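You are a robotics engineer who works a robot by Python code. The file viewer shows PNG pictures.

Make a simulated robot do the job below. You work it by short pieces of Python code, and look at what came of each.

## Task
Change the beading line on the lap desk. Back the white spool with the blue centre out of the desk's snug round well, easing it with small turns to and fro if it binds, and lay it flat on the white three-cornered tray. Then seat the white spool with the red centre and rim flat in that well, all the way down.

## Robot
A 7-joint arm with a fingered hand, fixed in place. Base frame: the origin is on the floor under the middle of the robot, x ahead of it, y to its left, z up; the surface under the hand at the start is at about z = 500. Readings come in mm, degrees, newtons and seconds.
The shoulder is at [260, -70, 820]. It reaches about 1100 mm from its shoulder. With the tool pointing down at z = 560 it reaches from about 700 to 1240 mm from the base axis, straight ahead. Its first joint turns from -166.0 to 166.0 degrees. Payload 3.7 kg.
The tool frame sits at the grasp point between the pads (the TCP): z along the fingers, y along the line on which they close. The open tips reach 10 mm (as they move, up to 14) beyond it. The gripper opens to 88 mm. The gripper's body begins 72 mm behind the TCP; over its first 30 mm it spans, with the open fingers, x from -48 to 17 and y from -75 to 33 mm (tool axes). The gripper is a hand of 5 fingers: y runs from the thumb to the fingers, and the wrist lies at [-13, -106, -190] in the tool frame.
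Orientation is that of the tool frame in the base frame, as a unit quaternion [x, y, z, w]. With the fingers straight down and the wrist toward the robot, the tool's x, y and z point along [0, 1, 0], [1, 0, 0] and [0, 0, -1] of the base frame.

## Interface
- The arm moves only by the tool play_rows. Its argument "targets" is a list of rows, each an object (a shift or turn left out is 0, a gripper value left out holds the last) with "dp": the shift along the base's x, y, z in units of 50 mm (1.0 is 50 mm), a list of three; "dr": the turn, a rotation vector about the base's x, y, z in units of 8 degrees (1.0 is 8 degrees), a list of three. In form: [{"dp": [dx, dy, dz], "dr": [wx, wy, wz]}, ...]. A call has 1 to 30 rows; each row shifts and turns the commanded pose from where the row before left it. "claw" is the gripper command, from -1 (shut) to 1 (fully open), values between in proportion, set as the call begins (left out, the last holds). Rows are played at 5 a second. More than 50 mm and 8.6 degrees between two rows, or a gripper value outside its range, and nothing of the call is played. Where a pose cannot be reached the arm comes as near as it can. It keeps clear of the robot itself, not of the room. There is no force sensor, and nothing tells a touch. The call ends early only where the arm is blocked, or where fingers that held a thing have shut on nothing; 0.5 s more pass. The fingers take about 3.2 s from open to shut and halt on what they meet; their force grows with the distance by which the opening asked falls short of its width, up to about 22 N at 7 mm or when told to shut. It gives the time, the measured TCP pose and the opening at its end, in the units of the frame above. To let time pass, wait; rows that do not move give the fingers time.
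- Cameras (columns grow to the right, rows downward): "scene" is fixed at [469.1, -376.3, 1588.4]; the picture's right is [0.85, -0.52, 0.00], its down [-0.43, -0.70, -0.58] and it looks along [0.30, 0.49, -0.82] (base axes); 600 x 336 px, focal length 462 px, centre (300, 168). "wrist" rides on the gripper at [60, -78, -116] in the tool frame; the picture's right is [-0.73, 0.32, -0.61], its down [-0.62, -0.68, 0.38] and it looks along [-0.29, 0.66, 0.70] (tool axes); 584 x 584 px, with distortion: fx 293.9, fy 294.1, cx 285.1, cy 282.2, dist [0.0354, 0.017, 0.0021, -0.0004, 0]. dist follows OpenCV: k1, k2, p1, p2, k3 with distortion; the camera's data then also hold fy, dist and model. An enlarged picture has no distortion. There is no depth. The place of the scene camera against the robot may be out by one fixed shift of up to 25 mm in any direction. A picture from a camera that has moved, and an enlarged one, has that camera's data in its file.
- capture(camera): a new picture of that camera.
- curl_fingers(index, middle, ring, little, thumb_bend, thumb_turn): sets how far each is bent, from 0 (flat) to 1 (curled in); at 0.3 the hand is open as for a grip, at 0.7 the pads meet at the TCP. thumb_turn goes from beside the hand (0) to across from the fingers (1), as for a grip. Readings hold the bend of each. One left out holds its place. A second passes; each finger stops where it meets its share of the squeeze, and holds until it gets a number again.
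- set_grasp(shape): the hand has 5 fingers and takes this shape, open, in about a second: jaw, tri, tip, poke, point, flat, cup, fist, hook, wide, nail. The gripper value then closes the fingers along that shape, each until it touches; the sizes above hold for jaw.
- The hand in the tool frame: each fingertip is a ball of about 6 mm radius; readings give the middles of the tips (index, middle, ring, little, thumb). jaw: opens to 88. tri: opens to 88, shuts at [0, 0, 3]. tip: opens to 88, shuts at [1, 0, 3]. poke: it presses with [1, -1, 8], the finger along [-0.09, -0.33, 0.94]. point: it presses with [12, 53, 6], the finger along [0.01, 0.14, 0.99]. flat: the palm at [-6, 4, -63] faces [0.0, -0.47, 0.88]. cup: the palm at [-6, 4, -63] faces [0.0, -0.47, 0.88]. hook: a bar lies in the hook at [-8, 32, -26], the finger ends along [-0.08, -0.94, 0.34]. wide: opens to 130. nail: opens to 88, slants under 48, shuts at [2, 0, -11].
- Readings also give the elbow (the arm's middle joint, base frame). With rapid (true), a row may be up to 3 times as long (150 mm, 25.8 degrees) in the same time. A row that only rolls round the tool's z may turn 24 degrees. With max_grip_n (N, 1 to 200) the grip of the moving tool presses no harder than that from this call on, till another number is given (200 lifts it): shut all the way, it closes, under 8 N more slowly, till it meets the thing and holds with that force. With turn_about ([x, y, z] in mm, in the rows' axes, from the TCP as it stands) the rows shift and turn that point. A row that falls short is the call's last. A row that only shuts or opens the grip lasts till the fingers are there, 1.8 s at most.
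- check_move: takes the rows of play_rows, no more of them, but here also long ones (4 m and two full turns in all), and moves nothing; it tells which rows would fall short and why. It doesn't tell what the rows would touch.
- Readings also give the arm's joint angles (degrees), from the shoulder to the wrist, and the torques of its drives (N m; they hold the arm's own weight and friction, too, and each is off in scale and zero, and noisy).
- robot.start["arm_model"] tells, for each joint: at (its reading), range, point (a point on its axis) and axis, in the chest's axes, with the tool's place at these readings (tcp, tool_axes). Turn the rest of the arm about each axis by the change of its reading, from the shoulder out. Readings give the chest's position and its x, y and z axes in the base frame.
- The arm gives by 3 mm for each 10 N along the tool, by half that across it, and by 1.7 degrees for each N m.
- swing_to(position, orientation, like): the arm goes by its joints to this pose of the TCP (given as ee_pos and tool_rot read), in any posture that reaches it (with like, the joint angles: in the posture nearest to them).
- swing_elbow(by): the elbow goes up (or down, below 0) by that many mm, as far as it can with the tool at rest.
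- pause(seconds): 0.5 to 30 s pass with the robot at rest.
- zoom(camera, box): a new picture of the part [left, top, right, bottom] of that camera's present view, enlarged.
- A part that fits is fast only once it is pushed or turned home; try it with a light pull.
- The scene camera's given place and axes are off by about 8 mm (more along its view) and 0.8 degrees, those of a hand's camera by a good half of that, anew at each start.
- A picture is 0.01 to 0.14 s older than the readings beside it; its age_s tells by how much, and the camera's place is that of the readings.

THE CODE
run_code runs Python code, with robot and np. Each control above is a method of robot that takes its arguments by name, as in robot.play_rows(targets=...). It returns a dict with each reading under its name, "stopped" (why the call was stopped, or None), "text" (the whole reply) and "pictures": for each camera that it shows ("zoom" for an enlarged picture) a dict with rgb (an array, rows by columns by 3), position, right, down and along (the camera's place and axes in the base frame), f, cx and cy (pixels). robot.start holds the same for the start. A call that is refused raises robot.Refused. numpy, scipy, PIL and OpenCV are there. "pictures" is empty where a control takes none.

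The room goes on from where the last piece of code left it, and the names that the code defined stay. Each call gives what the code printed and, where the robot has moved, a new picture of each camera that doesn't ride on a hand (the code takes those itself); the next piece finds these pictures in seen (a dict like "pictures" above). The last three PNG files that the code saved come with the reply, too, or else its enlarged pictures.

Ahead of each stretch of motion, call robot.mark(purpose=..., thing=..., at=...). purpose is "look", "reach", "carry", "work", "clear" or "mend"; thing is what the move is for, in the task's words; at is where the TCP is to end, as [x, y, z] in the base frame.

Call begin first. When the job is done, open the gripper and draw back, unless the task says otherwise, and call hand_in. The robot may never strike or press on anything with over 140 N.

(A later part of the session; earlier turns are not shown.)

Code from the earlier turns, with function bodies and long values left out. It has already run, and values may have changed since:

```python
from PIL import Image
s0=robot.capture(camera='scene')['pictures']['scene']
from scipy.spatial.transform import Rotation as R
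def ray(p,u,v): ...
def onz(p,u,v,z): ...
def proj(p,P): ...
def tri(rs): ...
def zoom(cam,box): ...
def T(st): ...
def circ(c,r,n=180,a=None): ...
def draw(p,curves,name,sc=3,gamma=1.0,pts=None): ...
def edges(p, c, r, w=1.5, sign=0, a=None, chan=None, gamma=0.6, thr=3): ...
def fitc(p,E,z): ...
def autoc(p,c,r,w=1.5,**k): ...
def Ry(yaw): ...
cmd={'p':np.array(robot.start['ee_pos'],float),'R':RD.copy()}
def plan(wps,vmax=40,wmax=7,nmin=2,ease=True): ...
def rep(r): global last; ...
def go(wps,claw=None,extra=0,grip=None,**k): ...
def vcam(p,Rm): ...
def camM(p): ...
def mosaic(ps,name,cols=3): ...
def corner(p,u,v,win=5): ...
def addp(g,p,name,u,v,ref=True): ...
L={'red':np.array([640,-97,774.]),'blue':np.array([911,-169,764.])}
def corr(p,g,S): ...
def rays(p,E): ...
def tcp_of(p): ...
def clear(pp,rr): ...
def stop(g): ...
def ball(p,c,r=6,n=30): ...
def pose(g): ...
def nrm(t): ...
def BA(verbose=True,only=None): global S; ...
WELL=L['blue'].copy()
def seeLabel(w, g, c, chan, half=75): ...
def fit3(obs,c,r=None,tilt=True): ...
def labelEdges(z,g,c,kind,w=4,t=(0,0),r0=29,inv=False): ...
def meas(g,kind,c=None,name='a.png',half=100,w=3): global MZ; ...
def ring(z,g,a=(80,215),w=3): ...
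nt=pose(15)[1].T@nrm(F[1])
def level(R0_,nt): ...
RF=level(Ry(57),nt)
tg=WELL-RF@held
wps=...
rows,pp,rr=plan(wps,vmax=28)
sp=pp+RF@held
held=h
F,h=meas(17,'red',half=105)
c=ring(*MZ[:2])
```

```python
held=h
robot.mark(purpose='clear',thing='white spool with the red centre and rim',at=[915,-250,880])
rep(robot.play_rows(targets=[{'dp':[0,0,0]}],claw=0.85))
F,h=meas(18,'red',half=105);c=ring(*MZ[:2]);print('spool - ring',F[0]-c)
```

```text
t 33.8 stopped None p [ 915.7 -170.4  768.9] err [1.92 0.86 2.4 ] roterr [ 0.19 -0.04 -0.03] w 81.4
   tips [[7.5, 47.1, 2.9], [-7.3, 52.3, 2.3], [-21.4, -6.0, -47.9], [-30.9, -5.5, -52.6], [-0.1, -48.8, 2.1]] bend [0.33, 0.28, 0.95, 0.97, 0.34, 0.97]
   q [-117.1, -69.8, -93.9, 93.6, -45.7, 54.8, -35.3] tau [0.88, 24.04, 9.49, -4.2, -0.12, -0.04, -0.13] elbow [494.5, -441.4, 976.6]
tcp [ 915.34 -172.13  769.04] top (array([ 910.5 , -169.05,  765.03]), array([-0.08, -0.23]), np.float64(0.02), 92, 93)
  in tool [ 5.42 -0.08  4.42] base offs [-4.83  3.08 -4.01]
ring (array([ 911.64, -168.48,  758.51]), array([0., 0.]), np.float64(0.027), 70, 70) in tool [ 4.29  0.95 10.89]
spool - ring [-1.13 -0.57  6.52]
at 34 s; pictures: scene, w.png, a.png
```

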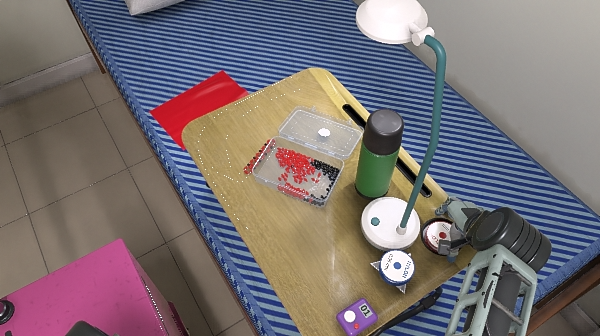

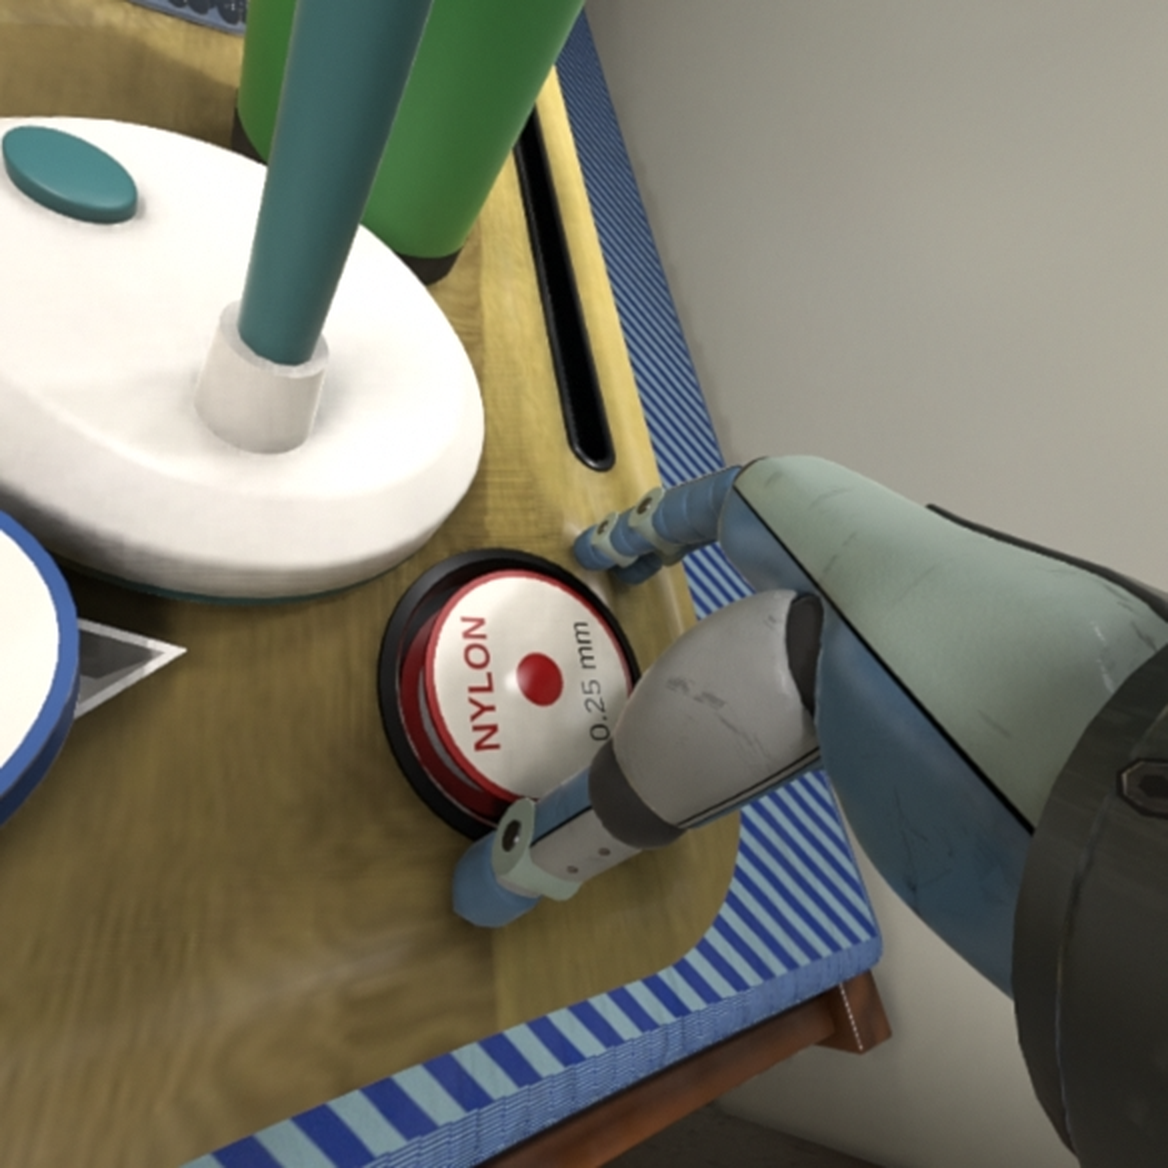

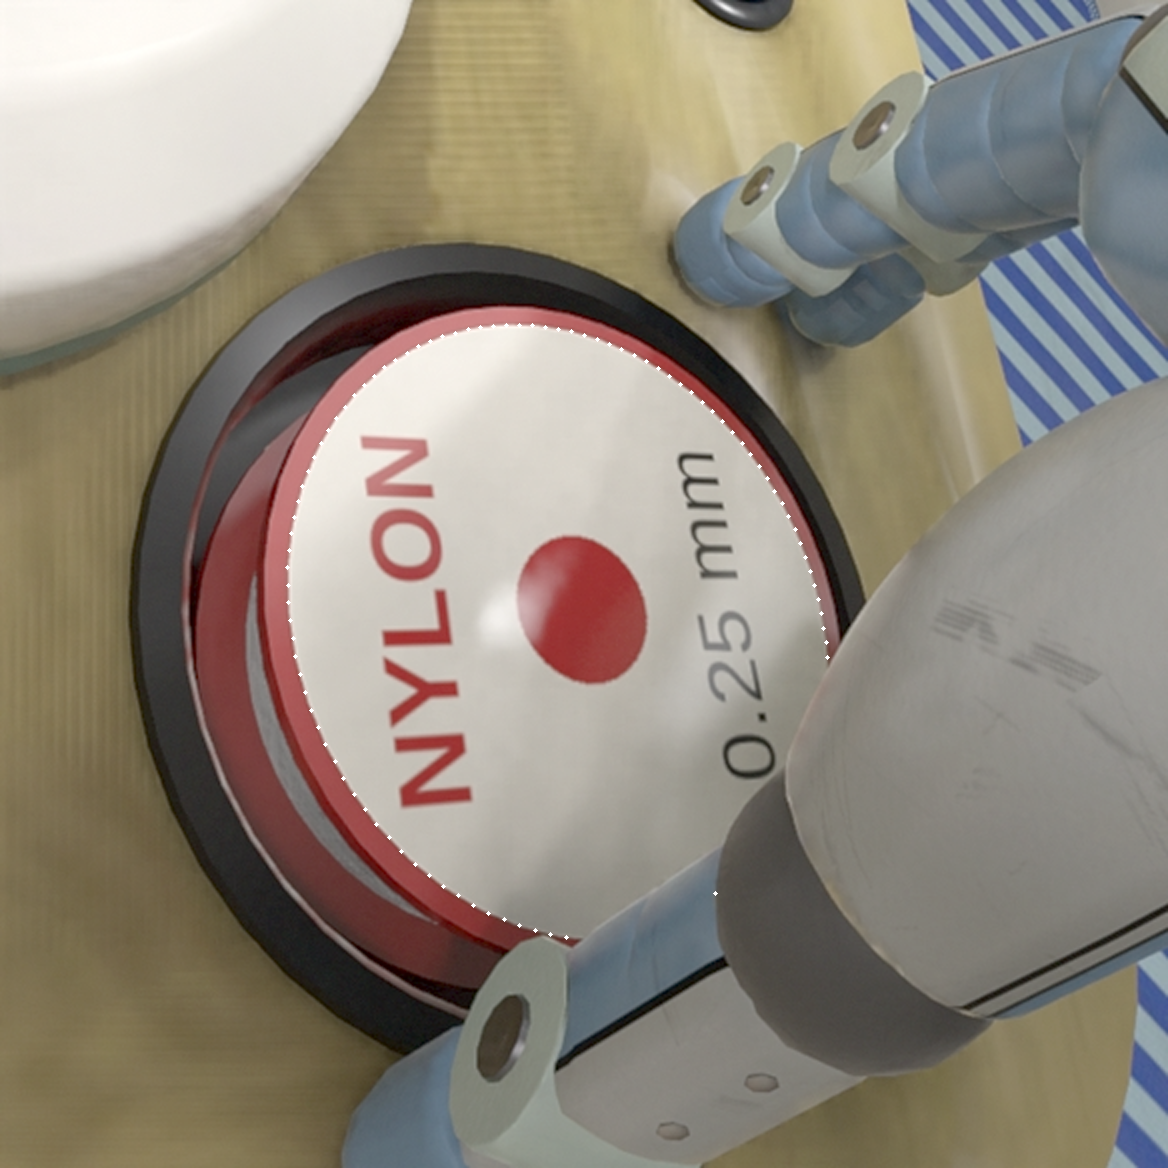

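```python
wps=[(cmd['p']+[0,0,28],RF),((915,-250,880),57)]
rows,pp,rr=plan(wps,vmax=30);c=clear(pp,rr);print(c,pp[:4])
assert min(x[0] for x in c)>=20 and 'every row is in reach' in robot.check_move(targets=rows)['text']
robot.mark(purpose='clear',thing='white spool with the red centre and rim',at=[915,-250,880])
go(wps,vmax=30,claw=1)
F,h=meas(19,'red',WELL+[-1,-0.5,0],half=80)
sf=zoom('scene',[350,200,490,305])
E=labelEdges(sf,'S',F[0],'red',3);print('two views',fit3([MZ,(sf,'S',E)],F[0]),'blue was',WELL)
cb=np.array([788.5,-175.5,786.7]);E=labelEdges(sf,'S',cb,'blue',3);print('blue',fit3([(sf,'S',E)],cb),fitc(corr(sf,'S',S),E,786.7),(L['t1']+L['t2']+L['t3'])/3)
Image.fromarray(sf['rgb']).resize((1500,840),Image.BICUBIC).save('b.png')
s9=robot.capture(camera='scene')['pictures']['scene']
Image.fromarray(np.vstack([s0['rgb'],s9['rgb'],np.clip(np.abs(s9['rgb'].astype(int)-s0['rgb'])*2,0,255).astype(np.uint8)])).save('c.png')
```

```text
[(61, 49), (61, 48), (61, 49), (68, 61), (80, 82), (93, 105), (102, 121), (105, 127)] [[ 913.78 -171.26  766.5 ]
 [ 913.77 -170.73  775.56]
 [ 913.79 -171.61  796.73]
 [ 913.96 -183.08  823.88]]
t 35.7 stopped None p [ 914.8 -252.   880. ] err [-0.2 -2.   0. ] roterr [-0.   -0.    0.01] w 82.0
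   tips [[6.9, 49.5, 2.1], [-8.4, 50.1, 2.2], [-21.4, -6.0, -47.9], [-30.9, -5.5, -52.6], [0.3, -48.8, 1.6]] bend [0.3, 0.3, 0.95, 0.97, 0.33, 0.97]
   q [-113.2, -65.2, -87.4, 83.8, -41.5, 66.3, -42.5] tau [-0.66, 25.57, 11.05, -5.61, 0.24, -0.5, -0.18] elbow [464.7, -443.1, 1017.9]
tcp [ 915.77 -253.54  879.11] top (array([ 910.74, -169.11,  764.7 ]), array([ 0.12, -0.18]), np.float64(0.016), 122, 122)
  in tool [ 50.11  68.03 114.47] base offs [  -5.04   84.43 -114.41]
two views (array([ 911.3 , -168.13,  763.55]), array([-0.02,  0.64]), np.float64(0.115), 146, 242) blue was [ 911.59 -167.58  764.94]
blue (array([ 789.02, -175.42,  787.26]), array([-0.08, -0.08]), np.float64(0.031), 122, 122) (array([ 789.25, -175.28,  786.7 ]), np.float64(29.10097919179951), np.float64(0.035464919432783404), 120) [ 788.4  -175.07  768.85]
at 40 s; pictures: scene, a.png, b.png, c.png
```

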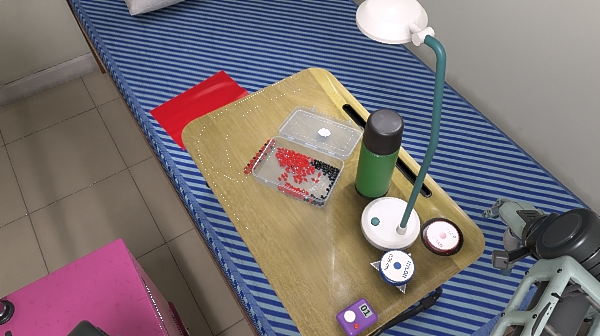

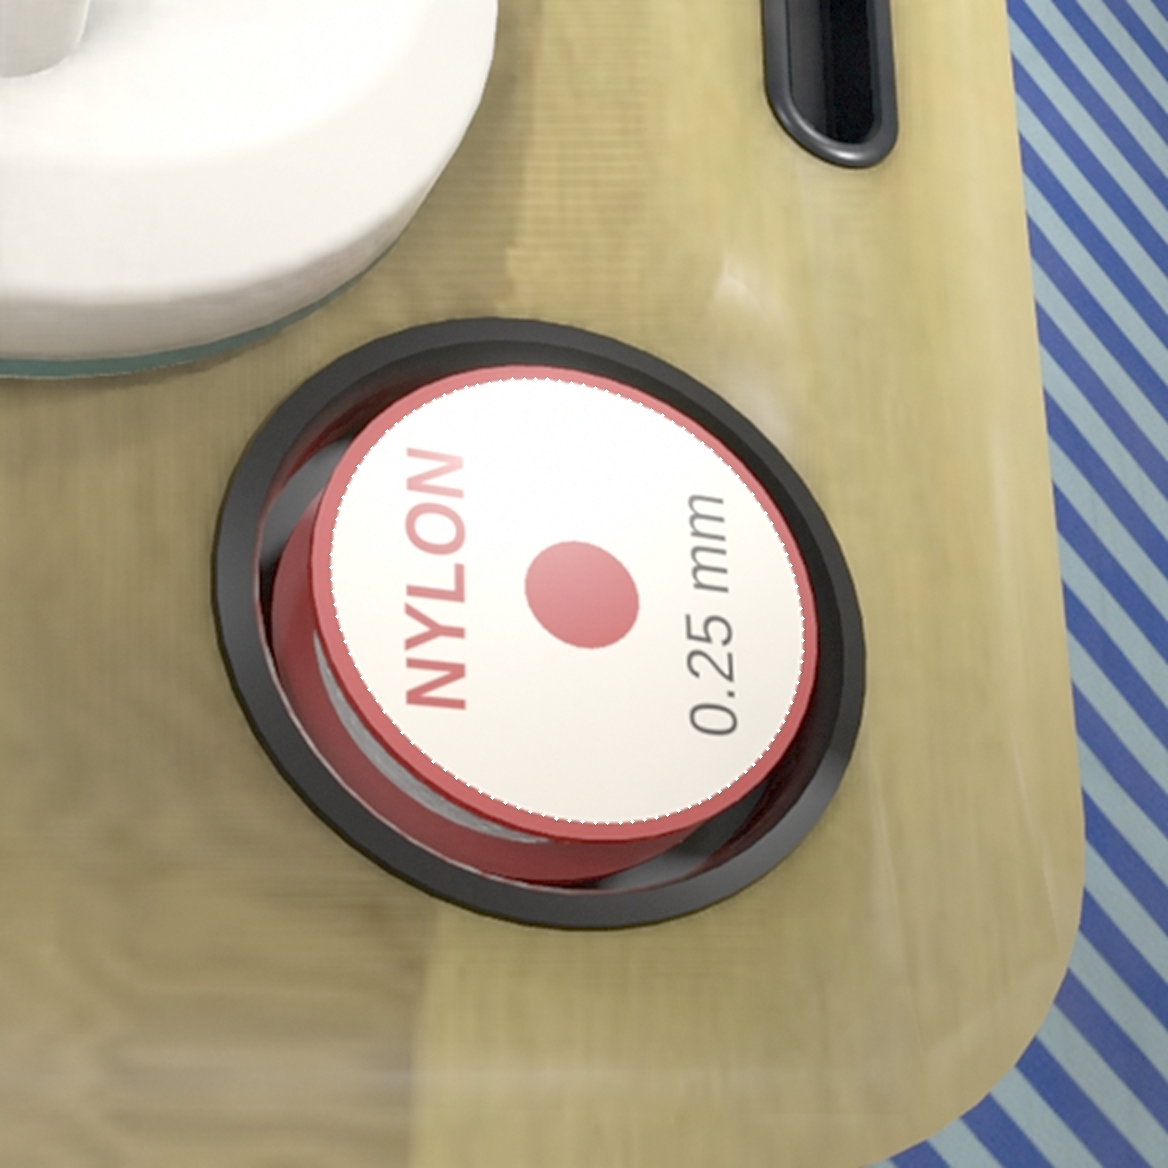

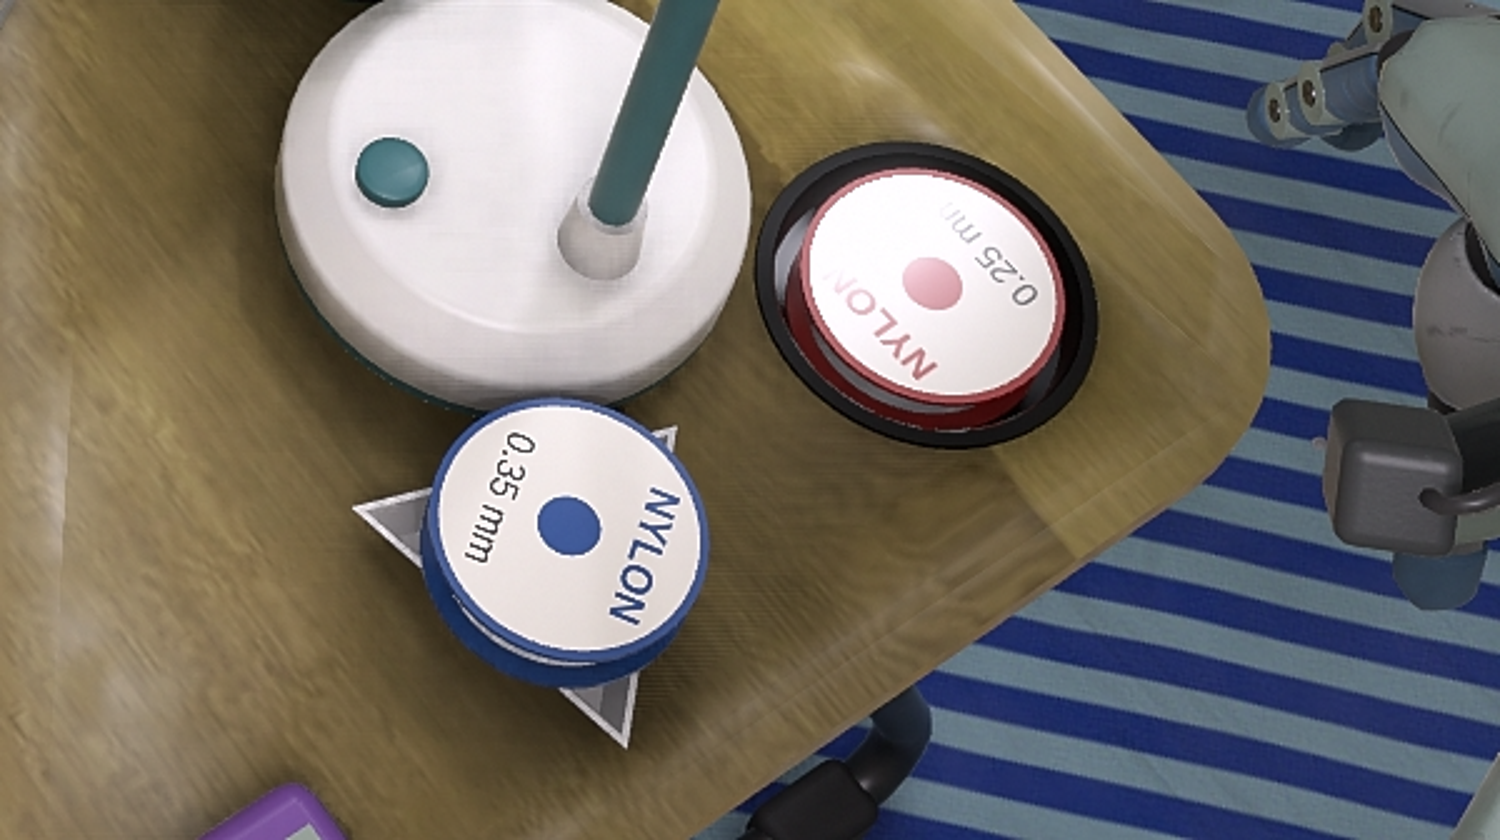

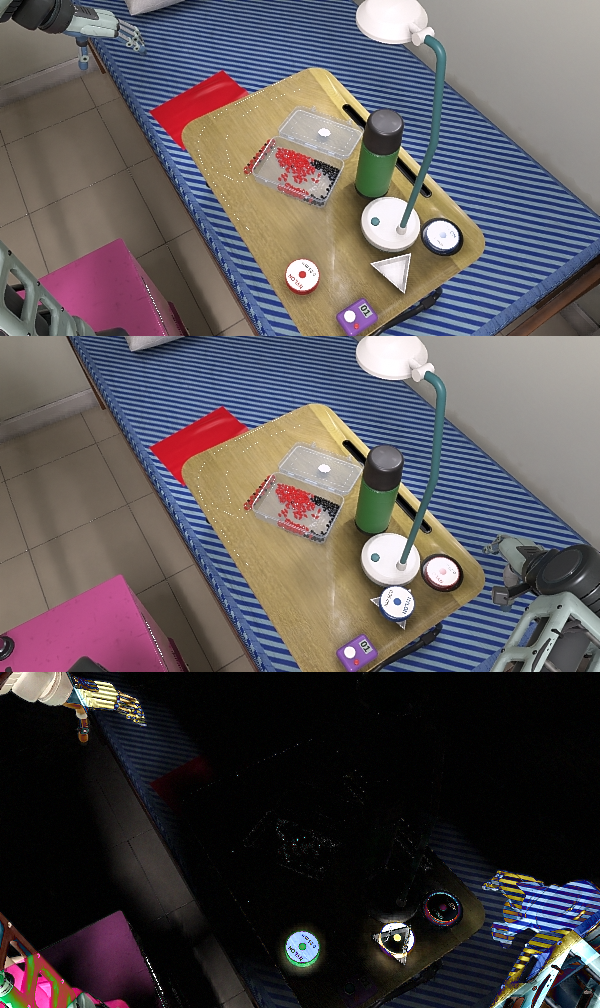

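Request:
hand_in()

```text
Handed in.
```

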